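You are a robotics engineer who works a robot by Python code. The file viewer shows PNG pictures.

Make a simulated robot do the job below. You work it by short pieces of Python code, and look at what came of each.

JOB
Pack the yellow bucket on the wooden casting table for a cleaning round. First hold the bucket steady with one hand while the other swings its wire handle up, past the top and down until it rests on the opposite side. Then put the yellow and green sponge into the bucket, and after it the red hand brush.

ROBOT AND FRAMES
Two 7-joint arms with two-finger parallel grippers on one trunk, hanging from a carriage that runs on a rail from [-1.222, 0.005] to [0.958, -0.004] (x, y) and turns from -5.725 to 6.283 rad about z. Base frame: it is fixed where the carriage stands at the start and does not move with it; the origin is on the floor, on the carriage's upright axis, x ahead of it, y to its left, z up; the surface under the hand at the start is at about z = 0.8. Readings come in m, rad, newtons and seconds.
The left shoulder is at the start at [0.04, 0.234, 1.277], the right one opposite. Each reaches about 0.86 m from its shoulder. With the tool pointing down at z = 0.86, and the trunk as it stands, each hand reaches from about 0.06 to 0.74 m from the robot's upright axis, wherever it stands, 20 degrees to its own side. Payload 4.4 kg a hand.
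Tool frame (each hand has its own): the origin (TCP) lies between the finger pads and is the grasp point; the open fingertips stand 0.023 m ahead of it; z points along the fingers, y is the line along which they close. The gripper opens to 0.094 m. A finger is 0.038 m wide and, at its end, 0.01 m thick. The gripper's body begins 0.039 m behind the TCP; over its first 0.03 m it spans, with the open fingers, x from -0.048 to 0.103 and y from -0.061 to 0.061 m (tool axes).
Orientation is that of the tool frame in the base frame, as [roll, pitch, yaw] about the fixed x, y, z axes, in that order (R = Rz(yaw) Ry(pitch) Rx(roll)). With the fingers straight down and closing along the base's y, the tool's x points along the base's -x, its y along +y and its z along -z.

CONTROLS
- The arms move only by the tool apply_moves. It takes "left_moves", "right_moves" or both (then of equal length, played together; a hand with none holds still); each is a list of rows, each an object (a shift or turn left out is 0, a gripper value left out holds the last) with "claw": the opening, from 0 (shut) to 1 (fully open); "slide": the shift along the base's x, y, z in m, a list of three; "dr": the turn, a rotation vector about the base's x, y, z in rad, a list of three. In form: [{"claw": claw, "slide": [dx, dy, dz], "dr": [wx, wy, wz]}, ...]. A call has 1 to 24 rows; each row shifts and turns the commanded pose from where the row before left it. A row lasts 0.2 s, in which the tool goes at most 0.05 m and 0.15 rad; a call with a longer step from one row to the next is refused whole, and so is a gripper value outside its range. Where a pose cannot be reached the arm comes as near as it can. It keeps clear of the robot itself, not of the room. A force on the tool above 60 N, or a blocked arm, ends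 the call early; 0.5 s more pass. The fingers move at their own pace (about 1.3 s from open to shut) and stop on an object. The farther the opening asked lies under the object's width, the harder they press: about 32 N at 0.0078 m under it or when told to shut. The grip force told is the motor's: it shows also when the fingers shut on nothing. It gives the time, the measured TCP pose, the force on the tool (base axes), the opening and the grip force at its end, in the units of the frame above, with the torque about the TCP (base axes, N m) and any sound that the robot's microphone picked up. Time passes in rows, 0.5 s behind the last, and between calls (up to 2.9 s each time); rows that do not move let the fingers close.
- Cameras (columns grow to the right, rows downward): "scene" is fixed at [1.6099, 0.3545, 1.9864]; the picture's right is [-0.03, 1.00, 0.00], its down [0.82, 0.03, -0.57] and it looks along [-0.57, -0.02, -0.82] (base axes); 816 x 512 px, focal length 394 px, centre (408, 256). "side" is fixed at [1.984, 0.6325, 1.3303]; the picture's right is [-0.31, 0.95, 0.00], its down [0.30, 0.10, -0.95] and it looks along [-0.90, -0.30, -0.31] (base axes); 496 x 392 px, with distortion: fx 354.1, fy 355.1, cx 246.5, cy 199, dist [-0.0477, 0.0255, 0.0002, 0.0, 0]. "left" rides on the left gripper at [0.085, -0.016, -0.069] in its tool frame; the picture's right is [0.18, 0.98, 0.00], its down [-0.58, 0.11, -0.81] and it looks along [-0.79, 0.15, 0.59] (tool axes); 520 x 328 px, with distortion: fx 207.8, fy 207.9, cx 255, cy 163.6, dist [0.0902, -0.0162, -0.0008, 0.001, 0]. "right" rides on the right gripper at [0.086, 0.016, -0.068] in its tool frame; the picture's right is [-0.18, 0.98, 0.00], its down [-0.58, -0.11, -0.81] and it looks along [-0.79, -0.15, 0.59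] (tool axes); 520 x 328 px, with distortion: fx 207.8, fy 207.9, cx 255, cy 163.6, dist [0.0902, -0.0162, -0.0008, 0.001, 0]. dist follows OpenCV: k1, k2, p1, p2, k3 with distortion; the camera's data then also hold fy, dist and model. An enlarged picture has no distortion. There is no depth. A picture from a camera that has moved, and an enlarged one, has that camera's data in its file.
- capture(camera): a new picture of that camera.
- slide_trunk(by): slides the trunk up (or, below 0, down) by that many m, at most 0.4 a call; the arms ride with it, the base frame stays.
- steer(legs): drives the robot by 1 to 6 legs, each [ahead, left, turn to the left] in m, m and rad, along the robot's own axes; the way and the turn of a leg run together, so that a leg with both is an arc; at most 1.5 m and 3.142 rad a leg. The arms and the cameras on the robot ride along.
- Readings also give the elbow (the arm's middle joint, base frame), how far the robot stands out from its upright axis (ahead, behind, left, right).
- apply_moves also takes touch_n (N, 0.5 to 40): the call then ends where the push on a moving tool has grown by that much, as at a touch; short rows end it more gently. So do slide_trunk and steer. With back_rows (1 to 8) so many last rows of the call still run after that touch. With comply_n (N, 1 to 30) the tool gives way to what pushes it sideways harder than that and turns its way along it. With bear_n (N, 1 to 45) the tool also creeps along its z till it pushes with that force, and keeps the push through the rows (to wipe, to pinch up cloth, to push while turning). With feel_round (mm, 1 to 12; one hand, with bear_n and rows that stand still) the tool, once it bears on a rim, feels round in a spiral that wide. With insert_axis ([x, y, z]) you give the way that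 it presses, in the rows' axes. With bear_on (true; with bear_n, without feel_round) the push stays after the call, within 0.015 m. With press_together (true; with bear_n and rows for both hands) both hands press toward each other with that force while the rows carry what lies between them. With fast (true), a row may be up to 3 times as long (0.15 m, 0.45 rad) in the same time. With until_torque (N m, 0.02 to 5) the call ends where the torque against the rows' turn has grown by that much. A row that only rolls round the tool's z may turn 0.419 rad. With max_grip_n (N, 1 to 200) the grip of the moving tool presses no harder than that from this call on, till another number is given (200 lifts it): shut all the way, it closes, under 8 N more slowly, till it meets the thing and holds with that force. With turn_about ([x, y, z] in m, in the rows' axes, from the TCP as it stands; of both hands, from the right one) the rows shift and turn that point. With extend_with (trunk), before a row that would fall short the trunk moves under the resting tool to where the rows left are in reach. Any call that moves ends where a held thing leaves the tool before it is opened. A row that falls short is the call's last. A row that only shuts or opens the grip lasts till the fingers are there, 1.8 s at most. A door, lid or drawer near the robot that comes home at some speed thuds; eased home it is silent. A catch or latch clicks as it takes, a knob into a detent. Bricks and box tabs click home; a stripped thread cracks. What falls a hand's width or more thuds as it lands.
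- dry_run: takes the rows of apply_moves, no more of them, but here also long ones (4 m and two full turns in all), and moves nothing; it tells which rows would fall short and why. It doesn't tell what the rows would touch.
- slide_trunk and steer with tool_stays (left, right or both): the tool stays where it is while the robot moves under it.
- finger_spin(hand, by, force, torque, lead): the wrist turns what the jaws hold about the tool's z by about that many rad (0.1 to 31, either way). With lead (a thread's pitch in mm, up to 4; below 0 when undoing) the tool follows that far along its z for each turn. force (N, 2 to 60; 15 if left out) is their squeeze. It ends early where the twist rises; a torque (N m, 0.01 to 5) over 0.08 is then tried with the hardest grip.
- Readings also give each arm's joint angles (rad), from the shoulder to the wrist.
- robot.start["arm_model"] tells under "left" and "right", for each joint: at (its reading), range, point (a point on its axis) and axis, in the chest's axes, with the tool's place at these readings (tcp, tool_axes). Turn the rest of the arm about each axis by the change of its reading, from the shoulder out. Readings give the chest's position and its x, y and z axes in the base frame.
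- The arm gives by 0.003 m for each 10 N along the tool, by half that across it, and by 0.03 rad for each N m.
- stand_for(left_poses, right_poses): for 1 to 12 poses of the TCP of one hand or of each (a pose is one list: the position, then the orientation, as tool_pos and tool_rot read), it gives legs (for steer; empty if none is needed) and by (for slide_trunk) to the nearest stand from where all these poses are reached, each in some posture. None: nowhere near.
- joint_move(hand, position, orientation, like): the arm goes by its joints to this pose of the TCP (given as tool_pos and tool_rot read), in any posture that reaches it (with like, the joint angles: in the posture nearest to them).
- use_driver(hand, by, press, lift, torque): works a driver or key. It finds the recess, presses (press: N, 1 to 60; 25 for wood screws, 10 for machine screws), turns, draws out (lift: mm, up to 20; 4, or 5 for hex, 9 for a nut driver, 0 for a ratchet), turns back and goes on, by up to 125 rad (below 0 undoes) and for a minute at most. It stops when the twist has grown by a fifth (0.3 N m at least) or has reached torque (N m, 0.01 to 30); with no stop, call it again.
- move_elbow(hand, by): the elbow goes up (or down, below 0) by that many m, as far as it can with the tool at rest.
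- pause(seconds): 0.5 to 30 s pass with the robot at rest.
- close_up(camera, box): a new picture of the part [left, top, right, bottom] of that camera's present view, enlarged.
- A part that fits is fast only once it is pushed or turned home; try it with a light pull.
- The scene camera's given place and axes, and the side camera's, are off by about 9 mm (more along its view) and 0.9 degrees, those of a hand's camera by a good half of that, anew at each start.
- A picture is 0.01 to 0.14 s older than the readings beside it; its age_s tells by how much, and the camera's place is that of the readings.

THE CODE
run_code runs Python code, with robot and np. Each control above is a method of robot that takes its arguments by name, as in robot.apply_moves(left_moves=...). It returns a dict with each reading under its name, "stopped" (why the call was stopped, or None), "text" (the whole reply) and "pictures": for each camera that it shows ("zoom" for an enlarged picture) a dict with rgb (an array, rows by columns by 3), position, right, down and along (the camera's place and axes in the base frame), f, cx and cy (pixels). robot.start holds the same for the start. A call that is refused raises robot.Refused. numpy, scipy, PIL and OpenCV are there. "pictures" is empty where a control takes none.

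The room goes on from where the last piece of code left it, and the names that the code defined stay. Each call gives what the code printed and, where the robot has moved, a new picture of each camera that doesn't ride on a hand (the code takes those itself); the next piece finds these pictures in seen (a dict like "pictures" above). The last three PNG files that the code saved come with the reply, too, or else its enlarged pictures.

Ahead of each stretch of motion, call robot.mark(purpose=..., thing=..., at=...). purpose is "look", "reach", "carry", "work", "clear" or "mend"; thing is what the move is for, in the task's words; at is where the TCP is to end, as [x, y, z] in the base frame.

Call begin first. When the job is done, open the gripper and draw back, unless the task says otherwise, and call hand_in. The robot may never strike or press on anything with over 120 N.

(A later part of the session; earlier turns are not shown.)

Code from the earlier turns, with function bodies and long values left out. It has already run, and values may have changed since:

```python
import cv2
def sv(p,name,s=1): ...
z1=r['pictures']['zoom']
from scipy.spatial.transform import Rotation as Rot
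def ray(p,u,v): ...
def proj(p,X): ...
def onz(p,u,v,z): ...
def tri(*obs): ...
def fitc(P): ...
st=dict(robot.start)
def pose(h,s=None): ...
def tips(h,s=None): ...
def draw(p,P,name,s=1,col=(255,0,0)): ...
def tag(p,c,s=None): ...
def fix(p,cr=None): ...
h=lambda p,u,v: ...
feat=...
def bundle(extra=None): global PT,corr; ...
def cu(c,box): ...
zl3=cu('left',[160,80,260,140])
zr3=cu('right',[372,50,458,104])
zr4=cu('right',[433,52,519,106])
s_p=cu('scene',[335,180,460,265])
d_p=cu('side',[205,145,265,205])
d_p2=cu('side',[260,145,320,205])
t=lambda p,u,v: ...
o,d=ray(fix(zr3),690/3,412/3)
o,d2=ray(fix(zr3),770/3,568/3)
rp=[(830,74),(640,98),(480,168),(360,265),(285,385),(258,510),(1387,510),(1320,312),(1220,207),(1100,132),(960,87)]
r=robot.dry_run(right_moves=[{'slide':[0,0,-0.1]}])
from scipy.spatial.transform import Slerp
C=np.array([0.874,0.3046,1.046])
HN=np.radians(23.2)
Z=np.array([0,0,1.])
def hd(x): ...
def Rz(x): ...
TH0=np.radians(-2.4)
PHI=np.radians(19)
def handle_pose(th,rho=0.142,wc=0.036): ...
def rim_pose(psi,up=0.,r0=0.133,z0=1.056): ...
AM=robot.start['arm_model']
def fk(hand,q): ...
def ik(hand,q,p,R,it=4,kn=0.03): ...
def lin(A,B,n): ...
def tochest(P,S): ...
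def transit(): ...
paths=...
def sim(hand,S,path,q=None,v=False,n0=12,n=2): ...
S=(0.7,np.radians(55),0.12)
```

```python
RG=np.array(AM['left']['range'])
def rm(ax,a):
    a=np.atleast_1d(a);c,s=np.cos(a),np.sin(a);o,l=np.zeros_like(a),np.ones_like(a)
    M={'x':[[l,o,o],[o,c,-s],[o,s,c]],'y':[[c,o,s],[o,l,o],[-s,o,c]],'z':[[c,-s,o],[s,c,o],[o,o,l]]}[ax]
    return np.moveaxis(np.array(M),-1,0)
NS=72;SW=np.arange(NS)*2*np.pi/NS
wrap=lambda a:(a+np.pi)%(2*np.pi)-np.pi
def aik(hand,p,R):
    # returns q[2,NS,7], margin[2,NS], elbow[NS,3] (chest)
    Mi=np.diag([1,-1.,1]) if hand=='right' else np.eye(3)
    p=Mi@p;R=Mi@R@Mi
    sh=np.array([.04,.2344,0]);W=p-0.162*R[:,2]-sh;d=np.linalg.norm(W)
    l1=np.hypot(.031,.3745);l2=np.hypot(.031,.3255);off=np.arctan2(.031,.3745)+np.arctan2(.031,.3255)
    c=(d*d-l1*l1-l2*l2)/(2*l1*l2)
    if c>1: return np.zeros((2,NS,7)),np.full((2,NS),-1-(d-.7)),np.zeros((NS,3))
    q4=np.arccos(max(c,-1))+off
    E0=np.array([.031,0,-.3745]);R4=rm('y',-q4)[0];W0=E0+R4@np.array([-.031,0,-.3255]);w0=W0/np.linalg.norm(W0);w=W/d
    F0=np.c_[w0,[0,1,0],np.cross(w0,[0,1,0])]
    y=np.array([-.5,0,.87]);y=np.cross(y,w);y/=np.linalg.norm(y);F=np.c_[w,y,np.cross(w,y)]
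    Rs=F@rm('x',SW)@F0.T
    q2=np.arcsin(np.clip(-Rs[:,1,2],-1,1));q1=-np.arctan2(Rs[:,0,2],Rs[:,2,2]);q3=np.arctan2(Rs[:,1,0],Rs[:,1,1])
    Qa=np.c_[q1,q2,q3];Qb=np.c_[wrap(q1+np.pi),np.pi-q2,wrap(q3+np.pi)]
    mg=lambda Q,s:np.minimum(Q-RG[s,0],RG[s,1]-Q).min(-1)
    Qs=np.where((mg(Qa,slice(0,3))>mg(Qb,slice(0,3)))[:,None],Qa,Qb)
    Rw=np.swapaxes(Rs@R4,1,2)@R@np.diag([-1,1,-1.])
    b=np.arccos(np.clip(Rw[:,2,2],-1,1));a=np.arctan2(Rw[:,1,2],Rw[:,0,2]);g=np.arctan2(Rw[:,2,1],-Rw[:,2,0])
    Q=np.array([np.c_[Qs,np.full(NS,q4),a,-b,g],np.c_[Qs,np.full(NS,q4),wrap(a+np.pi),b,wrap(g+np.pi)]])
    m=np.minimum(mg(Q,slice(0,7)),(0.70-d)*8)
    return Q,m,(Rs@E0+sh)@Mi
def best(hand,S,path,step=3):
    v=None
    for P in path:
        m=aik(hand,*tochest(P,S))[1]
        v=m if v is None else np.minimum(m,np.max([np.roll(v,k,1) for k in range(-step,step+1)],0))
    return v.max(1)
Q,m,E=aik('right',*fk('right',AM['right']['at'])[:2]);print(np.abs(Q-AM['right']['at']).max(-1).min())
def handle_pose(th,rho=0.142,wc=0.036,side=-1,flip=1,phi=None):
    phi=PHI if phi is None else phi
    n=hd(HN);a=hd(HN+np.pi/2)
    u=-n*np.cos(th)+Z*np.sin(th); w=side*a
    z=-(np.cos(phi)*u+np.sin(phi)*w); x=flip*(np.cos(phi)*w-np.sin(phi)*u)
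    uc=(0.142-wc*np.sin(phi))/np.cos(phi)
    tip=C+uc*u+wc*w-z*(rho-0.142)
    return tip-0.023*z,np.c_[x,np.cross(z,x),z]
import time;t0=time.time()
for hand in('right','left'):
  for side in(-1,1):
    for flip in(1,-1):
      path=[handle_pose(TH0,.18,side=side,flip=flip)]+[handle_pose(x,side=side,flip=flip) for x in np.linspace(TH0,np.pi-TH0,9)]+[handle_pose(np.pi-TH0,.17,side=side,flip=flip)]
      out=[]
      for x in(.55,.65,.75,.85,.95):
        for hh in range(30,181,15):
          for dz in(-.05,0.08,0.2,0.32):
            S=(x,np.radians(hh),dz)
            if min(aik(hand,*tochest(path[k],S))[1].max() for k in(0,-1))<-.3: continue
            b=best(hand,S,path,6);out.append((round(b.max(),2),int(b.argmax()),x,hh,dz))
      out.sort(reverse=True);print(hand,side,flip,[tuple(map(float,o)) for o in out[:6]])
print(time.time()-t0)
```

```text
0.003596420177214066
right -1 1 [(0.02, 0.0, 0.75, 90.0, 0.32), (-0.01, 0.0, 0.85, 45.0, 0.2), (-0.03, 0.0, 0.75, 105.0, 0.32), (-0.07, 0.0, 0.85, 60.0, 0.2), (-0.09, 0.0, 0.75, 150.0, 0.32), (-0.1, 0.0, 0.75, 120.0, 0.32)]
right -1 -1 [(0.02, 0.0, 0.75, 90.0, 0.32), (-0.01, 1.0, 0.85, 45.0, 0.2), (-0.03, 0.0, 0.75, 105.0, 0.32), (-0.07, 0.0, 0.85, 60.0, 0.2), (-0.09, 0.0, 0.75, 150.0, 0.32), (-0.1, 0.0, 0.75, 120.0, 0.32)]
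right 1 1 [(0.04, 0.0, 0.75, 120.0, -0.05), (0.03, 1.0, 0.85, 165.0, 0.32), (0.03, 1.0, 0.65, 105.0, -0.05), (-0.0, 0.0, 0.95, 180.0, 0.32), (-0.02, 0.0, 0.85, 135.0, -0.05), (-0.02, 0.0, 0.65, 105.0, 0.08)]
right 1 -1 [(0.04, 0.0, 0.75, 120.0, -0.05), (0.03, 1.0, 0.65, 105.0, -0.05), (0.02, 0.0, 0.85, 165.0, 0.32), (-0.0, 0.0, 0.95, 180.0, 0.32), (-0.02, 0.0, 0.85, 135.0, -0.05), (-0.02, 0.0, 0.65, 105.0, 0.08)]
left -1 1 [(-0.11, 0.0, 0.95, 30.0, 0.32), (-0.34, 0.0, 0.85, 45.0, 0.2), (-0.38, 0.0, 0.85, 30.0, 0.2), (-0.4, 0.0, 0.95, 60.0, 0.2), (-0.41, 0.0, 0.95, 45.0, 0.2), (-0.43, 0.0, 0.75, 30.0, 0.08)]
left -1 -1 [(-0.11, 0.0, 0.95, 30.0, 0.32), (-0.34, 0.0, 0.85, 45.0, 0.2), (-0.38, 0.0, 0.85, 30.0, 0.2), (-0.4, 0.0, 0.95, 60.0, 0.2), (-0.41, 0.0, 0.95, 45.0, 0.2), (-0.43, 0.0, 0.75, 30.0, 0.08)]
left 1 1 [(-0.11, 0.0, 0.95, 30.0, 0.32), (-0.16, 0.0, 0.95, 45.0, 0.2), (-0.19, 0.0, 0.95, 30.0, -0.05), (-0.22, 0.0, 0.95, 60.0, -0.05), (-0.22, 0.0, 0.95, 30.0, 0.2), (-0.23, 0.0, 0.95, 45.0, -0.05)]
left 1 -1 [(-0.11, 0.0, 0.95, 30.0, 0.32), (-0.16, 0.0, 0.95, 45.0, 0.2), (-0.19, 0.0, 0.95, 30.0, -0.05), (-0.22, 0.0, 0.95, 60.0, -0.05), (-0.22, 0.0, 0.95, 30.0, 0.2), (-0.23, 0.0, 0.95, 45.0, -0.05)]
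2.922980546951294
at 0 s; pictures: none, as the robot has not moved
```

```python
def aik(hand,p,R):
    Mi=np.diag([1,-1.,1]) if hand=='right' else np.eye(3)
    p=Mi@p;R=Mi@R@Mi
    sh=np.array([.04,.2344,0]);W=p-0.162*R[:,2]-sh;d=np.linalg.norm(W)
    l1=np.hypot(.031,.3745);l2=np.hypot(.031,.3255);off=np.arctan2(.031,.3745)+np.arctan2(.031,.3255)
    c=(d*d-l1*l1-l2*l2)/(2*l1*l2)
    if c>1: return np.zeros((2,NS,7)),np.full((2,NS),-1-(d-.7)),np.zeros((NS,3))
    q4=np.arccos(max(c,-1))+off
    E0=np.array([.031,0,-.3745]);R4=rm('y',-q4)[0];W0=E0+R4@np.array([-.031,0,-.3255]);w0=W0/np.linalg.norm(W0);w=W/d
    F0=np.c_[w0,[0,1,0],np.cross(w0,[0,1,0])]
    b0=np.array([.8,0,-.6]);y=np.array([0,1.,0]);y=y-(y@w)/(1+b0@w)*(b0+w);F=np.c_[w,y,np.cross(w,y)]
    Rs=F@rm('x',SW)@F0.T
    q2=np.arcsin(np.clip(-Rs[:,1,2],-1,1));q1=-np.arctan2(Rs[:,0,2],Rs[:,2,2]);q3=np.arctan2(Rs[:,1,0],Rs[:,1,1])
    Qa=np.c_[q1,q2,q3];Qb=np.c_[wrap(q1+np.pi),np.pi-q2,wrap(q3+np.pi)]
    mg=lambda Q,s:np.minimum(Q-RG[s,0],RG[s,1]-Q).min(-1)
    Qs=np.where((mg(Qa,slice(0,3))>mg(Qb,slice(0,3)))[:,None],Qa,Qb)
    Rw=np.swapaxes(Rs@R4,1,2)@R@np.diag([-1,1,-1.])
    b=np.arccos(np.clip(Rw[:,2,2],-1,1));a=np.arctan2(Rw[:,1,2],Rw[:,0,2]);g=np.arctan2(Rw[:,2,1],-Rw[:,2,0])
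    Q=np.array([np.c_[Qs,np.full(NS,q4),a,-b,g],np.c_[Qs,np.full(NS,q4),wrap(a+np.pi),b,wrap(g+np.pi)]])
    m=np.minimum(mg(Q,slice(0,7)),(0.70-d)*8)
    return Q,m,(Rs@E0+sh)@Mi
for phi in(19,30,45):
  for hand in('right','left'):
   for side in(-1,1):
    for flip in(1,-1):
      kw=dict(side=side,flip=flip,phi=np.radians(phi))
      path=[handle_pose(TH0,.18,**kw)]+[handle_pose(x,**kw) for x in np.linspace(TH0,np.pi-TH0,9)]+[handle_pose(np.pi-TH0,.165,**kw)]
      out=[]
      for x in(.6,.68,.76,.84,.9,.95):
        for hh in range(15,181,15):
          for dz in(-.05,0.05,.14,0.23,0.32):
            S=(x,np.radians(hh),dz)
            if min(aik(hand,*tochest(path[k],S))[1].max() for k in(0,-1))<-.1: continue
            b=best(hand,S,path,5);out.append((round(b.max(),2),int(b.argmax()),x,hh,dz))
      out.sort(reverse=True);print(phi,hand,side,flip,[tuple(map(float,o)) for o in out[:6]])
```

```text
19 right -1 1 [(0.07, 0.0, 0.76, 60.0, 0.23), (0.02, 0.0, 0.76, 75.0, 0.23), (-0.0, 0.0, 0.84, 45.0, 0.23), (0.0, 0.0, 0.68, 75.0, 0.23), (-0.01, 0.0, 0.76, 90.0, 0.32), (-0.02, 0.0, 0.76, 105.0, 0.32)]
19 right -1 -1 [(0.07, 1.0, 0.76, 60.0, 0.23), (0.02, 0.0, 0.76, 75.0, 0.23), (0.0, 1.0, 0.68, 75.0, 0.23), (-0.0, 0.0, 0.84, 45.0, 0.23), (-0.01, 0.0, 0.76, 90.0, 0.32), (-0.02, 0.0, 0.76, 105.0, 0.32)]
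19 right 1 1 [(0.02, 1.0, 0.84, 165.0, 0.32), (0.01, 0.0, 0.76, 120.0, -0.05), (0.0, 1.0, 0.9, 180.0, 0.32), (0.0, 0.0, 0.95, 180.0, 0.32), (-0.02, 1.0, 0.6, 105.0, -0.05), (-0.02, 0.0, 0.68, 105.0, 0.05)]
19 right 1 -1 [(0.02, 1.0, 0.84, 165.0, 0.32), (0.01, 0.0, 0.76, 120.0, -0.05), (0.0, 1.0, 0.9, 180.0, 0.32), (0.0, 0.0, 0.95, 180.0, 0.32), (-0.02, 1.0, 0.6, 105.0, -0.05), (-0.02, 0.0, 0.68, 105.0, 0.05)]
19 left -1 1 [(-0.11, 0.0, 0.95, 30.0, 0.32), (-0.12, 0.0, 0.95, 15.0, 0.32), (-0.12, 0.0, 0.9, 15.0, 0.32), (-0.26, 0.0, 0.76, 15.0, 0.23), (-0.29, 0.0, 0.84, 30.0, 0.23), (-0.32, 0.0, 0.95, 45.0, 0.23)]
19 left -1 -1 [(-0.11, 0.0, 0.95, 30.0, 0.32), (-0.12, 0.0, 0.95, 15.0, 0.32), (-0.12, 0.0, 0.9, 15.0, 0.32), (-0.26, 0.0, 0.76, 15.0, 0.23), (-0.29, 0.0, 0.84, 30.0, 0.23), (-0.32, 0.0, 0.95, 45.0, 0.23)]
19 left 1 1 [(0.03, 0.0, 0.9, 15.0, 0.32), (-0.05, 0.0, 0.95, 30.0, 0.32), (-0.1, 0.0, 0.95, 45.0, 0.23), (-0.14, 0.0, 0.95, 15.0, 0.23), (-0.16, 0.0, 0.95, 30.0, 0.23), (-0.16, 0.0, 0.9, 30.0, 0.23)]
19 left 1 -1 [(0.03, 0.0, 0.9, 15.0, 0.32), (-0.05, 0.0, 0.95, 30.0, 0.32), (-0.1, 0.0, 0.95, 45.0, 0.23), (-0.14, 0.0, 0.95, 15.0, 0.23), (-0.16, 0.0, 0.95, 30.0, 0.23), (-0.16, 0.0, 0.9, 30.0, 0.23)]
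30 right -1 1 [(0.15, 0.0, 0.84, 45.0, 0.23), (0.12, 0.0, 0.76, 60.0, 0.23), (0.08, 0.0, 0.84, 60.0, 0.23), (0.07, 0.0, 0.76, 75.0, 0.32), (0.07, 0.0, 0.68, 60.0, 0.23), (0.06, 0.0, 0.68, 45.0, 0.14)]
30 right -1 -1 [(0.15, 1.0, 0.84, 45.0, 0.23), (0.12, 1.0, 0.76, 60.0, 0.23), (0.08, 1.0, 0.84, 60.0, 0.23), (0.07, 1.0, 0.68, 60.0, 0.23), (0.07, 0.0, 0.76, 75.0, 0.32), (0.06, 0.0, 0.68, 45.0, 0.14)]
30 right 1 1 [(0.03, 0.0, 0.76, 135.0, 0.23), (0.03, 0.0, 0.76, 120.0, -0.05), (0.02, 1.0, 0.68, 120.0, -0.05), (0.01, 1.0, 0.68, 105.0, -0.05), (0.01, 0.0, 0.68, 120.0, 0.14), (0.0, 1.0, 0.68, 120.0, 0.23)]
30 right 1 -1 [(0.03, 0.0, 0.76, 135.0, 0.23), (0.03, 0.0, 0.76, 120.0, -0.05), (0.02, 1.0, 0.68, 120.0, -0.05), (0.01, 1.0, 0.68, 105.0, -0.05), (0.01, 0.0, 0.68, 120.0, 0.14), (0.0, 1.0, 0.68, 120.0, 0.23)]
30 left -1 1 [(-0.08, 0.0, 0.95, 15.0, 0.32), (-0.09, 0.0, 0.95, 30.0, 0.32), (-0.1, 0.0, 0.9, 15.0, 0.32), (-0.11, 0.0, 0.9, 30.0, 0.32), (-0.12, 0.0, 0.84, 15.0, 0.32), (-0.2, 0.0, 0.76, 15.0, 0.23)]
30 left -1 -1 [(-0.08, 0.0, 0.95, 15.0, 0.32), (-0.09, 0.0, 0.95, 30.0, 0.32), (-0.1, 0.0, 0.9, 15.0, 0.32), (-0.11, 0.0, 0.9, 30.0, 0.32), (-0.12, 0.0, 0.84, 15.0, 0.32), (-0.2, 0.0, 0.76, 15.0, 0.23)]
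30 left 1 1 [(0.05, 1.0, 0.9, 15.0, 0.32), (-0.01, 0.0, 0.95, 45.0, 0.23), (-0.04, 0.0, 0.95, 15.0, 0.23), (-0.07, 0.0, 0.95, 30.0, 0.23), (-0.08, 0.0, 0.9, 30.0, 0.23), (-0.09, 0.0, 0.9, 15.0, 0.23)]
30 left 1 -1 [(0.05, 1.0, 0.9, 15.0, 0.32), (-0.01, 0.0, 0.95, 45.0, 0.23), (-0.04, 0.0, 0.95, 15.0, 0.23), (-0.07, 0.0, 0.95, 30.0, 0.23), (-0.08, 0.0, 0.9, 30.0, 0.23), (-0.09, 0.0, 0.9, 15.0, 0.23)]
45 right -1 1 [(0.22, 0.0, 0.9, 30.0, 0.23), (0.21, 0.0, 0.84, 45.0, 0.23), (0.17, 0.0, 0.76, 45.0, 0.23), (0.15, 0.0, 0.84, 30.0, 0.14), (0.12, 0.0, 0.9, 45.0, 0.23), (0.12, 0.0, 0.84, 15.0, 0.14)]
45 right -1 -1 [(0.17, 0.0, 0.76, 45.0, 0.23), (0.15, 0.0, 0.84, 45.0, 0.23), (0.14, 0.0, 0.84, 30.0, 0.14), (0.13, 0.0, 0.9, 30.0, 0.23), (0.12, 0.0, 0.84, 15.0, 0.14), (0.11, 1.0, 0.84, 45.0, 0.14)]
45 right 1 1 [(0.08, 1.0, 0.84, 150.0, 0.23), (0.08, 1.0, 0.68, 120.0, -0.05), (0.07, 1.0, 0.76, 135.0, -0.05), (0.06, 1.0, 0.9, 150.0, -0.05), (0.06, 0.0, 0.9, 165.0, 0.23), (0.05, 1.0, 0.68, 120.0, 0.05)]
45 right 1 -1 [(0.08, 1.0, 0.68, 120.0, -0.05), (0.08, 0.0, 0.84, 150.0, 0.23), (0.07, 1.0, 0.76, 135.0, -0.05), (0.06, 1.0, 0.9, 150.0, -0.05), (0.06, 0.0, 0.9, 165.0, 0.23), (0.05, 1.0, 0.68, 120.0, 0.05)]
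45 left -1 1 [(-0.03, 0.0, 0.95, 15.0, 0.32), (-0.05, 0.0, 0.95, 30.0, 0.32), (-0.05, 0.0, 0.9, 30.0, 0.32), (-0.05, 0.0, 0.84, 15.0, 0.32), (-0.06, 0.0, 0.9, 15.0, 0.32), (-0.14, 0.0, 0.76, 15.0, 0.23)]
45 left -1 -1 [(-0.03, 0.0, 0.95, 15.0, 0.32), (-0.05, 0.0, 0.95, 30.0, 0.32), (-0.05, 0.0, 0.9, 30.0, 0.32), (-0.05, 0.0, 0.84, 15.0, 0.32), (-0.06, 0.0, 0.9, 15.0, 0.32), (-0.14, 0.0, 0.76, 15.0, 0.23)]
45 left 1 1 [(0.07, 0.0, 0.95, 15.0, 0.23), (0.04, 0.0, 0.95, 30.0, 0.23), (0.03, 0.0, 0.9, 30.0, 0.23), (0.02, 0.0, 0.9, 15.0, 0.23), (-0.01, 1.0, 0.95, 45.0, 0.23), (-0.01, 0.0, 0.95, 15.0, -0.05)]
45 left 1 -1 [(0.07, 0.0, 0.95, 15.0, 0.23), (0.04, 0.0, 0.95, 30.0, 0.23), (0.03, 0.0, 0.9, 30.0, 0.23), (0.02, 0.0, 0.9, 15.0, 0.23), (-0.01, 1.0, 0.95, 45.0, 0.23), (-0.01, 0.0, 0.95, 15.0, -0.05)]
at 0 s; pictures: none, as the robot has not moved
```

```python
def toworld(E,S): return Rz(S[1])@E+[S[0],0,1.2771+S[2]]
def trace(hand,S,path,br,step=5):
    D=[aik(hand,*tochest(P,S)) for P in path];V=[];B=[]
    for Q,m,E in D:
        c=np.exp(-8*m[br])
        if V:
            al=np.array([np.roll(V[-1],k)+0.002*k*k for k in range(-step,step+1)]);B.append(al.argmin(0)-step);c=c+al.min(0)
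        V.append(c)
    i=int(V[-1].argmin());I=[i]
    for b in B[::-1]: i=(i-b[i])%NS;I.append(i)
    for (Q,m,E),i in zip(D,I[::-1]): print(Q[br,i].round(2),m[br,i].round(2),toworld(E[i],S).round(2),E[i].round(2))
def hp(phi,flip=1,n=9):
    kw=dict(flip=flip,phi=np.radians(phi))
    return [handle_pose(TH0,.18,**kw)]+[handle_pose(x,**kw) for x in np.linspace(TH0,np.pi-TH0,n)]+[handle_pose(np.pi-TH0,.165,**kw)]
for S in[(.82,np.radians(48),.22),(.66,np.radians(45),.1),(.6,np.radians(30),0)]:
    print(S);trace('right',S,hp(28),0)
    for br in(0,1): print('left',br);trace('left',S,paths['left'],br)
```

```text
(0.82, np.float64(0.8377580409572782), 0.22)
[-0.31 -0.22 -1.56  1.04 -1.92 -1.61  0.28] 0.18 [ 0.87 -0.13  1.16] [-0.07 -0.12 -0.34]
[-0.25 -0.21 -1.53  1.09 -1.88 -1.56  0.25] 0.19 [ 0.88 -0.12  1.15] [-0.05 -0.13 -0.35]
[-0.26 -0.13 -1.56  1.57 -1.51 -1.49  0.01] 0.27 [ 0.9  -0.15  1.14] [-0.06 -0.15 -0.35]
[-0.19 -0.13 -1.52  1.94 -1.06 -1.61 -0.16] 0.28 [ 0.92 -0.12  1.14] [-0.03 -0.16 -0.36]
[-0.08 -0.16 -1.33  2.18 -0.56 -1.79 -0.21] 0.22 [ 0.94 -0.08  1.13] [ 0.02 -0.15 -0.36]
[ 0.53  0.05 -1.32  2.24  0.4  -1.79  0.47] 0.22 [1.14 0.03 1.18] [ 0.23 -0.22 -0.32]
[ 0.64  0.25 -1.18  2.1   0.94 -1.42  0.47] 0.41 [1.22 0.   1.21] [ 0.27 -0.3  -0.29]
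[ 0.65  0.34 -1.13  1.81  1.46 -1.19  0.19] 0.7 [ 1.25 -0.02  1.22] [ 0.27 -0.33 -0.28]
[ 0.63  0.3  -1.14  1.41  1.96 -1.23 -0.17] 0.7 [ 1.23 -0.01  1.21] [ 0.27 -0.32 -0.29]
[ 0.61  0.12 -1.16  0.85  2.32 -1.51 -0.43] 0.29 [1.18 0.03 1.2 ] [ 0.27 -0.25 -0.3 ]
[ 0.63  0.13 -1.16  0.79  2.33 -1.56 -0.46] 0.24 [1.19 0.03 1.2 ] [ 0.27 -0.25 -0.3 ]
left 0
[ 0.53  0.69 -0.86  2.02  0.97 -1.82  2.82] 0.18 [0.62 0.46 1.25] [ 0.21  0.46 -0.25]
[ 0.36  0.61 -0.8   1.89  0.78 -1.73  2.68] 0.28 [0.62 0.42 1.21] [ 0.17  0.43 -0.29]
[ 0.49  0.68 -0.87  1.98  0.91 -1.77  2.79] 0.21 [0.62 0.45 1.24] [ 0.2   0.45 -0.26]
[ 0.12  1.06 -0.39  2.19  1.06 -1.67  1.87] 0.32 [0.47 0.44 1.31] [ 0.09  0.56 -0.19]
[-0.45  0.99 -0.32  2.49  0.65 -1.47  1.32] 0.02 [0.4  0.34 1.29] [-0.03  0.54 -0.2 ]
[-0.4   0.95 -0.44  2.36  0.57 -1.37  1.29] 0.16 [0.41 0.34 1.28] [-0.02  0.53 -0.22]
left 1
[ 0.97  0.84 -1.43  2.02 -1.96  1.48 -0.14] 0.49 [0.63 0.53 1.35] [ 0.27  0.49 -0.15]
[ 0.83  0.79 -1.45  1.89 -2.1   1.37 -0.19] 0.63 [0.63 0.51 1.31] [ 0.25  0.48 -0.19]
[ 0.91  0.82 -1.44  1.98 -2.02  1.44 -0.15] 0.54 [0.63 0.52 1.33] [ 0.26  0.49 -0.17]
[ 0.87  1.31 -1.34  2.19 -1.94  1.3  -1.1 ] 0.32 [0.48 0.5  1.42] [ 0.14  0.59 -0.07]
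[ 0.16  1.3  -1.09  2.49 -2.5   1.21 -1.47] 0.02 [0.43 0.45 1.37] [ 0.07  0.59 -0.12]
[ 0.19  1.22 -1.2   2.36 -2.58  1.14 -1.48] 0.16 [0.45 0.45 1.35] [ 0.08  0.58 -0.15]
(0.66, np.float64(0.7853981633974483), 0.1)
[-0.27  0.16 -1.42  1.92 -1.81 -1.27 -0.16] 0.56 [ 0.81 -0.22  1.01] [-0.05 -0.26 -0.36]
[-0.19  0.14 -1.39  1.92 -1.72 -1.25 -0.19] 0.54 [ 0.82 -0.2   1.01] [-0.03 -0.26 -0.37]
[-0.07  0.07 -1.47  2.23 -1.23 -1.52 -0.46] 0.28 [ 0.84 -0.15  1.  ] [ 0.02 -0.23 -0.38]
[ 0.22 -0.04 -1.39  2.44 -0.68 -2.   -0.43] 0.01 [ 0.88 -0.04  1.01] [ 0.13 -0.19 -0.36]
[ 0.97  0.13 -1.36  2.48  0.55 -2.03  0.56] -0.02 [1.09 0.07 1.17] [ 0.35 -0.25 -0.21]
[ 1.16  0.41 -1.26  2.33  1.1  -1.52  0.59] 0.19 [1.17 0.01 1.24] [ 0.37 -0.35 -0.13]
[ 1.19  0.55 -1.28  2.05  1.57 -1.22  0.31] 0.47 [ 1.2  -0.04  1.26] [ 0.35 -0.41 -0.11]
[ 1.08  0.54 -1.22  1.7   1.98 -1.26  0.  ] 0.75 [ 1.19 -0.04  1.23] [ 0.34 -0.4  -0.15]
[ 0.96  0.43 -1.17  1.3   2.27 -1.46 -0.19] 0.54 [ 1.15 -0.02  1.18] [ 0.34 -0.36 -0.19]
[ 0.89  0.26 -1.21  0.84  2.53 -1.72 -0.3 ] 0.28 [1.11 0.02 1.15] [ 0.33 -0.3  -0.23]
[ 0.91  0.24 -1.21  0.73  2.53 -1.79 -0.33] 0.19 [1.11 0.03 1.16] [ 0.34 -0.3  -0.22]
left 0
[ 0.96  0.42 -0.94  1.75  1.15 -1.97  2.97] 0.03 [0.64 0.5  1.19] [ 0.34  0.37 -0.19]
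[ 0.82  0.41 -0.97  1.7   1.01 -1.87  2.9 ] 0.11 [0.62 0.48 1.15] [ 0.31  0.36 -0.23]
[ 0.9   0.42 -0.95  1.73  1.1  -1.94  2.94] 0.06 [0.63 0.49 1.17] [ 0.33  0.36 -0.2 ]
[ 1.35  1.01 -1.44  2.08  1.47 -1.55  2.25] 0.44 [0.47 0.56 1.33] [ 0.26  0.53 -0.05]
[ 1.    0.96 -1.39  2.52  1.1  -1.56  2.  ] -0.0 [0.46 0.54 1.25] [ 0.24  0.52 -0.12]
[ 0.88  0.93 -1.42  2.43  0.96 -1.51  1.95] 0.08 [0.46 0.53 1.22] [ 0.23  0.52 -0.15]
left 1
[ 1.57  0.54 -1.8   1.75 -1.5   1.35 -0.06] 0.66 [0.64 0.55 1.37] [ 0.38  0.4  -0.01]
[ 1.42  0.51 -1.82  1.7  -1.64  1.28 -0.06] 0.73 [0.65 0.54 1.32] [ 0.38  0.39 -0.06]
[ 1.51  0.53 -1.81  1.73 -1.56  1.32 -0.06] 0.68 [0.65 0.55 1.35] [ 0.38  0.4  -0.03]
[ 1.85  0.95 -2.07  2.08 -1.53  1.23 -0.88] 0.44 [0.48 0.56 1.43] [0.27 0.52 0.05]
[ 1.53  0.92 -1.99  2.52 -2.02  1.25 -0.99] -0.0 [0.5  0.57 1.35] [ 0.29  0.52 -0.02]
[ 1.37  0.89 -1.98  2.43 -2.15  1.23 -1.  ] 0.08 [0.51 0.56 1.31] [ 0.29  0.51 -0.06]
(0.6, np.float64(0.5235987755982988), 0)
[ 0.28  0.15 -1.81  2.26 -1.33 -1.55 -0.48] 0.26 [ 0.85 -0.16  0.92] [ 0.14 -0.26 -0.36]
[ 0.37  0.13 -1.76  2.22 -1.23 -1.55 -0.44] 0.29 [ 0.87 -0.13  0.93] [ 0.17 -0.25 -0.35]
[ 0.61 -0.06 -1.68  2.43 -0.68 -2.01 -0.42] -0.0 [ 0.91 -0.03  0.97] [ 0.25 -0.18 -0.31]
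[ 1.43 -0.07 -1.59  2.48  0.59 -2.    0.63] 0.01 [1.04 0.05 1.23] [ 0.41 -0.18 -0.05]
[ 1.66  0.17 -1.47  2.33  1.11 -1.46  0.64] 0.18 [ 1.09 -0.03  1.31] [ 0.41 -0.27  0.04]
[ 1.69  0.31 -1.47  2.05  1.59 -1.17  0.32] 0.46 [ 1.11 -0.08  1.33] [ 0.4  -0.32  0.05]
[ 1.61  0.32 -1.48  1.7   2.03 -1.2  -0.02] 0.72 [ 1.11 -0.08  1.29] [ 0.4  -0.32  0.02]
[ 1.47  0.23 -1.46  1.31  2.34 -1.41 -0.22] 0.52 [ 1.1  -0.05  1.24] [ 0.41 -0.29 -0.04]
[ 1.31  0.08 -1.42  0.85  2.53 -1.71 -0.3 ] 0.29 [1.07 0.   1.19] [ 0.4  -0.23 -0.09]
[0. 0. 0. 0. 0. 0. 0.] -1.01 [0.6  0.   1.28] [0. 0. 0.]
[0. 0. 0. 0. 0. 0. 0.] -1.03 [0.6  0.   1.28] [0. 0. 0.]
left 0
[ 2.24  0.52 -2.5   1.81  2.22 -1.    2.93] 0.06 [0.67 0.51 1.47] [0.32 0.4  0.19]
[ 2.12  0.46 -2.58  1.82  2.15 -0.82  2.98] -0.01 [0.71 0.51 1.43] [0.35 0.39 0.16]
[ 2.18  0.52 -2.5   1.82  2.17 -0.95  2.97] 0.04 [0.68 0.51 1.45] [0.33 0.4  0.17]
[-0.57  2.17  0.46  2.14  1.94 -1.14  2.23] 0.38 [0.49 0.56 1.45] [0.18 0.54 0.17]
[-0.87  2.18  0.72  2.62  1.48 -1.04  2.29] -0.11 [0.54 0.57 1.41] [0.23 0.53 0.13]
[ 2.04  0.95 -2.39  2.59  1.27 -1.05  2.37] -0.08 [0.56 0.59 1.36] [0.26 0.53 0.09]
left 1
[ 1.86  0.75 -1.91  1.81 -1.29  1.39 -0.  ] 0.62 [0.65 0.57 1.35] [0.32 0.47 0.07]
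[ 1.69  0.75 -1.91  1.82 -1.44  1.3   0.04] 0.65 [0.66 0.57 1.3 ] [0.33 0.47 0.03]
[ 1.8   0.75 -1.91  1.82 -1.35  1.35  0.01] 0.65 [0.65 0.57 1.33] [0.33 0.47 0.06]
[-0.72  2.05  0.69  2.14 -1.28  1.29 -0.85] 0.38 [0.48 0.57 1.4 ] [0.18 0.56 0.13]
[ 2.05  1.07 -2.15  2.62 -1.67  1.22 -0.87] -0.11 [0.52 0.59 1.35] [0.23 0.55 0.08]
[ 1.82  1.05 -2.12  2.59 -1.87  1.22 -0.83] -0.08 [0.54 0.6  1.31] [0.25 0.55 0.04]
at 0 s; pictures: none, as the robot has not moved
```

```python
def lpath(p1=40,p2=145):
    A=rim_pose(p1,0.045);B=rim_pose(p2,0.04);M=lin(A,B,2)[0];M=(C+0.21*hd(HN+np.pi/2)+0.12*Z,M[1])
    return [rim_pose(p1,0.07),rim_pose(p1),A,M,B,rim_pose(p2)]
for flip,br in((1,0),(-1,1)):
    path=hp(26,flip,13);out=[]
    for x in np.arange(.68,.93,.04):
        for hh in range(25,66,5):
            for dz in np.arange(.1,.28,.03):
                S=(x,np.radians(hh),dz)
                if min(aik('right',*tochest(path[k],S))[1].max() for k in(0,-1))<0: continue
                b=best('right',S,path,4)[br];l=best('left',S,lpath(),8)
                out.append((b,*l,x,hh,dz))
    out.sort(reverse=True);print(flip,br);print(np.array(out[:10]).round(2))
S=(.82,np.radians(46),.22)
trace('right',S,hp(26,-1,13),1,4)
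```

```text
1 0
[[ 0.16  0.26  0.26  0.76 60.    0.25]
 [ 0.14  0.17  0.17  0.8  55.    0.25]
 [ 0.13  0.21  0.21  0.8  60.    0.25]
 [ 0.13  0.3   0.3   0.76 65.    0.25]
 [ 0.12  0.25  0.25  0.8  65.    0.25]
 [ 0.12  0.    0.    0.84 45.    0.22]
 [ 0.12  0.05  0.05  0.8  50.    0.22]
 [ 0.11  0.14  0.14  0.76 55.    0.22]
 [ 0.1   0.33  0.37  0.72 65.    0.25]
 [ 0.1   0.09  0.09  0.8  55.    0.22]]
-1 1
[[ 0.08  0.05  0.05  0.8  50.    0.22]
 [ 0.07  0.23  0.23  0.76 65.    0.22]
 [ 0.07 -0.11 -0.11  0.84 35.    0.19]
 [ 0.07  0.18  0.18  0.76 60.    0.22]
 [ 0.07 -0.09 -0.09  0.88 35.    0.19]
 [ 0.07  0.09  0.09  0.76 50.    0.22]
 [ 0.07 -0.09 -0.09  0.88 30.    0.19]
 [ 0.06 -0.02 -0.02  0.84 40.    0.22]
 [ 0.06  0.09  0.09  0.8  55.    0.22]
 [ 0.06 -0.1  -0.1   0.84 40.    0.19]]
[-0.32 -0.23 -1.56  1.02  1.21  1.62  0.29] 0.17 [ 0.86 -0.13  1.16] [-0.07 -0.12 -0.34]
[-0.25 -0.22 -1.54  1.07  1.26  1.57  0.26] 0.18 [ 0.87 -0.12  1.15] [-0.05 -0.12 -0.35]
[-0.24 -0.16 -1.6   1.41  1.54  1.54  0.09] 0.24 [ 0.89 -0.13  1.14] [-0.05 -0.14 -0.35]
[-0.24 -0.13 -1.58  1.69  1.8   1.54 -0.06] 0.27 [ 0.9  -0.14  1.14] [-0.05 -0.15 -0.36]
[-0.19 -0.14 -1.53  1.92  2.09  1.63 -0.17] 0.26 [ 0.91 -0.12  1.14] [-0.03 -0.15 -0.36]
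[-0.1  -0.16 -1.43  2.09  2.42  1.77 -0.21] 0.24 [ 0.93 -0.09  1.13] [ 0.01 -0.14 -0.36]
[ 0.02 -0.17 -1.27  2.19  2.81  1.89 -0.15] 0.05 [ 0.96 -0.06  1.13] [ 0.06 -0.14 -0.36]
[ 0.46 -0.   -1.28  2.21 -2.77  1.84  0.38] 0.1 [1.12 0.01 1.17] [ 0.22 -0.2  -0.33]
[ 0.63  0.15 -1.23  2.13 -2.35  1.57  0.48] 0.38 [1.19 0.01 1.2 ] [ 0.27 -0.26 -0.3 ]
[ 0.73  0.27 -1.24  1.98 -1.97  1.29  0.4 ] 0.53 [ 1.24 -0.    1.23] [ 0.29 -0.31 -0.27]
[ 0.73  0.31 -1.22  1.77 -1.62  1.17  0.17] 0.72 [ 1.25 -0.01  1.23] [ 0.29 -0.32 -0.27]
[ 0.71  0.29 -1.23  1.5  -1.27  1.19 -0.08] 0.7 [ 1.25 -0.01  1.23] [ 0.29 -0.32 -0.27]
[ 0.68  0.22 -1.24  1.19 -0.99  1.32 -0.3 ] 0.62 [1.22 0.   1.22] [ 0.28 -0.29 -0.28]
[ 0.66  0.06 -1.25  0.76 -0.77  1.55 -0.47] 0.21 [1.18 0.04 1.21] [ 0.28 -0.23 -0.29]
[ 0.69  0.06 -1.25  0.69 -0.76  1.61 -0.5 ] 0.16 [1.18 0.05 1.21] [ 0.29 -0.23 -0.28]
at 0 s; pictures: none, as the robot has not moved
```

```python
def boxd(P,lo,hi): return np.linalg.norm(np.maximum(0,np.maximum(lo-P,P-hi)),axis=-1)
def aik2(hand,P,S):
    p,R=tochest(P,S);Q,m,E=aik(hand,p,R)
    sh=np.array([.04,.2344*(1 if hand=='left' else -1),0]);W=p-.162*R[:,2]
    U=np.array([sh+(E-sh)*k for k in(.35,.45,.55,.7,1)]+[E+(W-E)*k for k in(.25,.5,.75,1)])
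    dc=boxd(U,np.array([-.094,-.15,-.165]),np.array([.094,.15,.125])).min(0)-.06
    Uw=U@Rz(S[1]).T+[S[0],0,1.2771+S[2]]
    rr=np.linalg.norm(Uw[...,:2]-C[:2],axis=-1)
    db=np.minimum(np.linalg.norm(Uw-C,axis=-1)-.15,np.where(Uw[...,2]<1.05,rr-.14,9)).min(0)-.055
    dw=.78-.06-Uw[...,1].max(0)
    return Q,np.minimum(m,np.minimum(np.minimum(dc*10,db*15),dw*5)),E
def best2(hand,S,path,br,step=4):
    v=None
    for P in path:
        m=aik2(hand,P,S)[1][br]
        v=m if v is None else np.minimum(m,np.max([np.roll(v,k) for k in range(-step,step+1)],0))
        if v.max()<-.2: break
    return v.max()
path=hp(21,1,13);LP=lpath();out=[]
for x in np.arange(.52,.85,.04):
    for hh in range(25,86,6):
        for dz in np.arange(.06,.29,.03):
            S=(x,np.radians(hh),dz)
            out.append((x,hh,dz,best2('right',S,path[:8],0),best2('right',S,path[7:],0),best2('left',S,LP[:4],0,8),best2('left',S,LP[3:],0,8),best2('left',S,LP[:4],1,8),best2('left',S,LP[3:],1,8)))
out=np.array(out)
for nm,cols in(('single L0',[3,4,5,6]),('single L1',[3,4,7,8]),('ph1 L0',[3,5]),('ph1 L1',[3,7]),('ph2 L0',[4,6]),('ph2 L1',[4,8])):
    print(nm);print(out[np.argsort(-out[:,cols].min(1))[:8]].round(2))
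```

```text
single L0
[[ 0.68 67.    0.24  0.06  0.04  0.34  0.34  0.34  0.34]
 [ 0.68 73.    0.24  0.    0.03  0.21  0.34  0.21  0.34]
 [ 0.68 61.    0.21 -0.    0.07  0.28  0.31  0.34  0.31]
 [ 0.68 73.    0.27  0.07 -0.01  0.14  0.34  0.14  0.34]
 [ 0.64 67.    0.21 -0.02  0.05  0.27  0.34  0.27  0.34]
 [ 0.64 73.    0.24 -0.02  0.01  0.03  0.34  0.03  0.34]
 [ 0.68 67.    0.21 -0.02  0.05  0.33  0.34  0.34  0.34]
 [ 0.72 73.    0.24 -0.03  0.04  0.34  0.34  0.34  0.34]]
single L1
[[ 0.68 67.    0.24  0.06  0.04  0.34  0.34  0.34  0.34]
 [ 0.68 73.    0.24  0.    0.03  0.21  0.34  0.21  0.34]
 [ 0.68 61.    0.21 -0.    0.07  0.28  0.31  0.34  0.31]
 [ 0.68 73.    0.27  0.07 -0.01  0.14  0.34  0.14  0.34]
 [ 0.64 67.    0.21 -0.02  0.05  0.27  0.34  0.27  0.34]
 [ 0.64 73.    0.24 -0.02  0.01  0.03  0.34  0.03  0.34]
 [ 0.68 67.    0.21 -0.02  0.05  0.33  0.34  0.34  0.34]
 [ 0.72 73.    0.24 -0.03  0.04  0.34  0.34  0.34  0.34]]
ph1 L0
[[ 0.52 31.    0.27  0.37 -1.01  0.32  0.34  0.34  0.34]
 [ 0.56 37.    0.27  0.35 -1.04  0.32  0.34  0.34  0.34]
 [ 0.56 43.    0.27  0.31 -1.02  0.34  0.34  0.34  0.34]
 [ 0.52 37.    0.24  0.33 -1.05  0.31  0.34  0.34  0.34]
 [ 0.6  43.    0.27  0.3  -1.06  0.31  0.34  0.34  0.34]
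 [ 0.52 37.    0.27  0.39 -1.06  0.28  0.34  0.28  0.34]
 [ 0.56 31.    0.27  0.31 -1.06  0.28  0.34  0.34  0.34]
 [ 0.52 25.    0.27  0.33 -1.04  0.27  0.34  0.34  0.34]]
ph1 L1
[[ 0.52 25.    0.24  0.37 -1.03  0.23  0.34  0.34  0.34]
 [ 0.52 25.    0.21  0.37 -1.02  0.18  0.29  0.34  0.29]
 [ 0.56 37.    0.27  0.35 -1.04  0.32  0.34  0.34  0.34]
 [ 0.56 25.    0.21  0.35 -1.06  0.15  0.19  0.34  0.19]
 [ 0.52 31.    0.24  0.39 -1.07  0.26  0.34  0.34  0.34]
 [ 0.52 31.    0.27  0.37 -1.01  0.32  0.34  0.34  0.34]
 [ 0.56 31.    0.24  0.36 -1.05  0.21  0.32  0.34  0.32]
 [ 0.52 37.    0.24  0.33 -1.05  0.31  0.34  0.34  0.34]]
ph2 L0
[[ 0.84 67.    0.27 -1.01  0.27  0.34  0.28  0.34  0.28]
 [ 0.84 73.    0.27 -1.01  0.22  0.34  0.34  0.34  0.34]
 [ 0.8  67.    0.27 -0.53  0.22  0.34  0.32  0.34  0.32]
 [ 0.84 67.    0.24 -0.6   0.22  0.3   0.21  0.34  0.21]
 [ 0.8  61.    0.24 -0.41  0.22  0.27  0.19  0.34  0.19]
 [ 0.84 61.    0.27 -1.01  0.17  0.31  0.24  0.34  0.24]
 [ 0.8  67.    0.24 -0.42  0.17  0.3   0.25  0.34  0.25]
 [ 0.84 73.    0.24 -0.6   0.17  0.34  0.26  0.34  0.26]]
ph2 L1
[[ 0.84 67.    0.27 -1.01  0.27  0.34  0.28  0.34  0.28]
 [ 0.84 73.    0.27 -1.01  0.22  0.34  0.34  0.34  0.34]
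 [ 0.8  67.    0.27 -0.53  0.22  0.34  0.32  0.34  0.32]
 [ 0.84 67.    0.24 -0.6   0.22  0.3   0.21  0.34  0.21]
 [ 0.8  61.    0.24 -0.41  0.22  0.27  0.19  0.34  0.19]
 [ 0.84 61.    0.27 -1.01  0.17  0.31  0.24  0.34  0.24]
 [ 0.8  67.    0.24 -0.42  0.17  0.3   0.25  0.34  0.25]
 [ 0.84 73.    0.24 -0.6   0.17  0.34  0.26  0.34  0.26]]
at 0 s; pictures: none, as the robot has not moved
```

```python
def trace(hand,S,path,br,step=5):
    D=[aik2(hand,P,S) for P in path];V=[];B=[]
    for Q,m,E in D:
        c=np.exp(-8*m[br])
        if V:
            al=np.array([np.roll(V[-1],k)+0.002*k*k for k in range(-step,step+1)]);B.append(al.argmin(0)-step);c=c+al.min(0)
        V.append(c)
    i=int(V[-1].argmin());I=[i]
    for b in B[::-1]: i=(i-b[i])%NS;I.append(i)
    for (Q,m,E),i in zip(D,I[::-1]): print(Q[br,i].round(2),m[br,i].round(2),toworld(E[i],S).round(2),E[i].round(2),i,np.where(m[br]>0)[0])
trace('right',(.68,np.radians(65),.235),hp(21,1,13),0,4)
def virt(P,S):
    p,R=tochest(P,S);Rc=np.array(st['chest axes']).T
    return Rc@p+st['chest position'],Rc@R
def p6(P): return [float(v) for v in np.r_[P[0],Rot.from_matrix(P[1]).as_euler('xyz')]]
path=hp(21,1,9)
for S in[(.68,np.radians(65),.235),(.72,np.radians(65),.235),(.76,np.radians(60),.235),(.72,np.radians(55),.22),(.8,np.radians(50),.22),(.64,np.radians(65),.235)]:
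    print(S,robot.stand_for(right_poses=[p6(virt(P,S)) for P in path])['text'])
```

```text
[-0.1   0.02 -1.48  1.36 -1.64 -1.86  0.22] 0.14 [ 0.87 -0.09  1.14] [ 0.   -0.21 -0.37] 13 [ 7  8  9 10 11 12 13 14 15]
[-0.1   0.05 -1.37  1.4  -1.66 -1.76  0.21] 0.19 [ 0.88 -0.09  1.14] [ 0.01 -0.22 -0.37] 12 [ 7  8  9 10 11 12 13 14 15 16]
[-0.15  0.09 -1.34  1.72 -1.48 -1.69  0.09] 0.26 [ 0.89 -0.11  1.14] [-0.01 -0.24 -0.37] 11 [ 5  6  7  8  9 10 11 12 13 14 15]
[-0.15  0.12 -1.29  1.99 -1.25 -1.69 -0.04] 0.3 [ 0.9  -0.11  1.14] [-0.01 -0.25 -0.37] 10 [ 4  5  6  7  8  9 10 11 12 13 14]
[-0.19  0.1  -1.14  2.21 -0.99 -1.69 -0.19] 0.28 [ 0.89 -0.12  1.14] [-0.02 -0.24 -0.37] 8 [ 4  5  6  7  8  9 10 11 12 32 33]
[-0.11  0.1  -0.99  2.38 -0.62 -1.83 -0.24] 0.14 [ 0.91 -0.09  1.14] [ 0.02 -0.24 -0.37] 7 [ 4  5  6  7  8  9 10 11 24 25 26 27 28 29 30 31 32 33 34 35]
[-0.06  0.06 -0.72  2.44 -0.22 -1.95 -0.29] 0.06 [ 0.91 -0.06  1.14] [ 0.04 -0.24 -0.38] 5 [ 3  4  5  6  7  8  9 10 11 12 13 14 15 16 17 18 19 20 21 22 23 24 25 26
 27 28 29 30 31 32 33 34]
[ 0.27  0.4  -0.75  2.4   0.51 -1.87  0.23] 0.11 [ 1.07 -0.01  1.18] [ 0.16 -0.36 -0.33] 9 [ 6  7  8  9 10 11 12 13 14 15 16 17 18 19 20 21 22 23 24 25 26 27 28 29
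 30]
[ 0.36  0.58 -0.69  2.26  0.95 -1.63  0.28] 0.25 [ 1.14 -0.02  1.22] [ 0.18 -0.42 -0.29] 10 [ 4  5  6  7  8  9 10 11 12 13 14 15 16 17 18 19 20 21 22 23 24 25 26 27]
[ 0.43  0.7  -0.72  2.05  1.33 -1.41  0.16] 0.46 [ 1.18 -0.03  1.25] [ 0.19 -0.46 -0.26] 11 [ 3  4  5  6  7  8  9 10 11 12 13 14 15 16 17 18 19 20 21 22 23 24 25 26]
[ 0.51  0.75 -0.82  1.79  1.69 -1.3  -0.05] 0.7 [ 1.19 -0.02  1.27] [ 0.2  -0.47 -0.24] 12 [ 3  4  5  6  7  8  9 10 11 12 13 14 15 16 17 18 19 20 21 22 23 24]
[ 0.6   0.73 -0.98  1.48  2.05 -1.33 -0.29] 0.68 [1.19 0.   1.28] [ 0.22 -0.46 -0.24] 13 [ 2  3  4  5  6  7  8  9 10 11 12 13 14 15 16 17 18 19 20 21 22 44 45 46]
[ 0.66  0.63 -1.13  1.13  2.36 -1.48 -0.51] 0.51 [1.18 0.04 1.27] [ 0.25 -0.43 -0.24] 14 [ 3  4  5  6  7  8  9 10 11 12 13 14 15 16 17 18 19 20 27 43 44]
[ 0.68  0.41 -1.18  0.62  2.52 -1.8  -0.65] 0.11 [1.12 0.1  1.24] [ 0.27 -0.36 -0.27] 14 [ 5  6  7  8  9 10 11 12 13 14 15 16 17 18 26 27 28]
[ 0.72  0.35 -1.19  0.43  2.51 -1.91 -0.71] 0.02 [1.11 0.12 1.25] [ 0.29 -0.34 -0.26] 14 [ 8  9 10 11 12 13 14 15 16 17 18 26 27 28 29]
(0.68, np.float64(1.1344640137963142), 0.235) legs: [[-0.071, 0.0003, 0.0]]
by: -0.2
(0.72, np.float64(1.1344640137963142), 0.235) legs: [[-0.146, 0.0006, 0.0], [0.0, 0.0, 0.262]]
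by: -0.2
(0.76, np.float64(1.0471975511965976), 0.235) legs: [[-0.071, 0.0003, 0.0], [0.0, 0.0, 0.262]]
by: -0.1
(0.72, np.float64(0.9599310885968813), 0.22) legs: [[-0.071, 0.0003, 0.0], [0.0, 0.0, 0.262]]
by: -0.1
(0.8, np.float64(0.8726646259971648), 0.22) legs: [[-0.071, 0.0003, 0.0], [0.0, 0.0, 0.524]]
by: -0.1
(0.64, np.float64(1.1344640137963142), 0.235) legs: [[-0.071, 0.0003, 0.0]]
by: -0.2
at 0 s; pictures: scene, side
```

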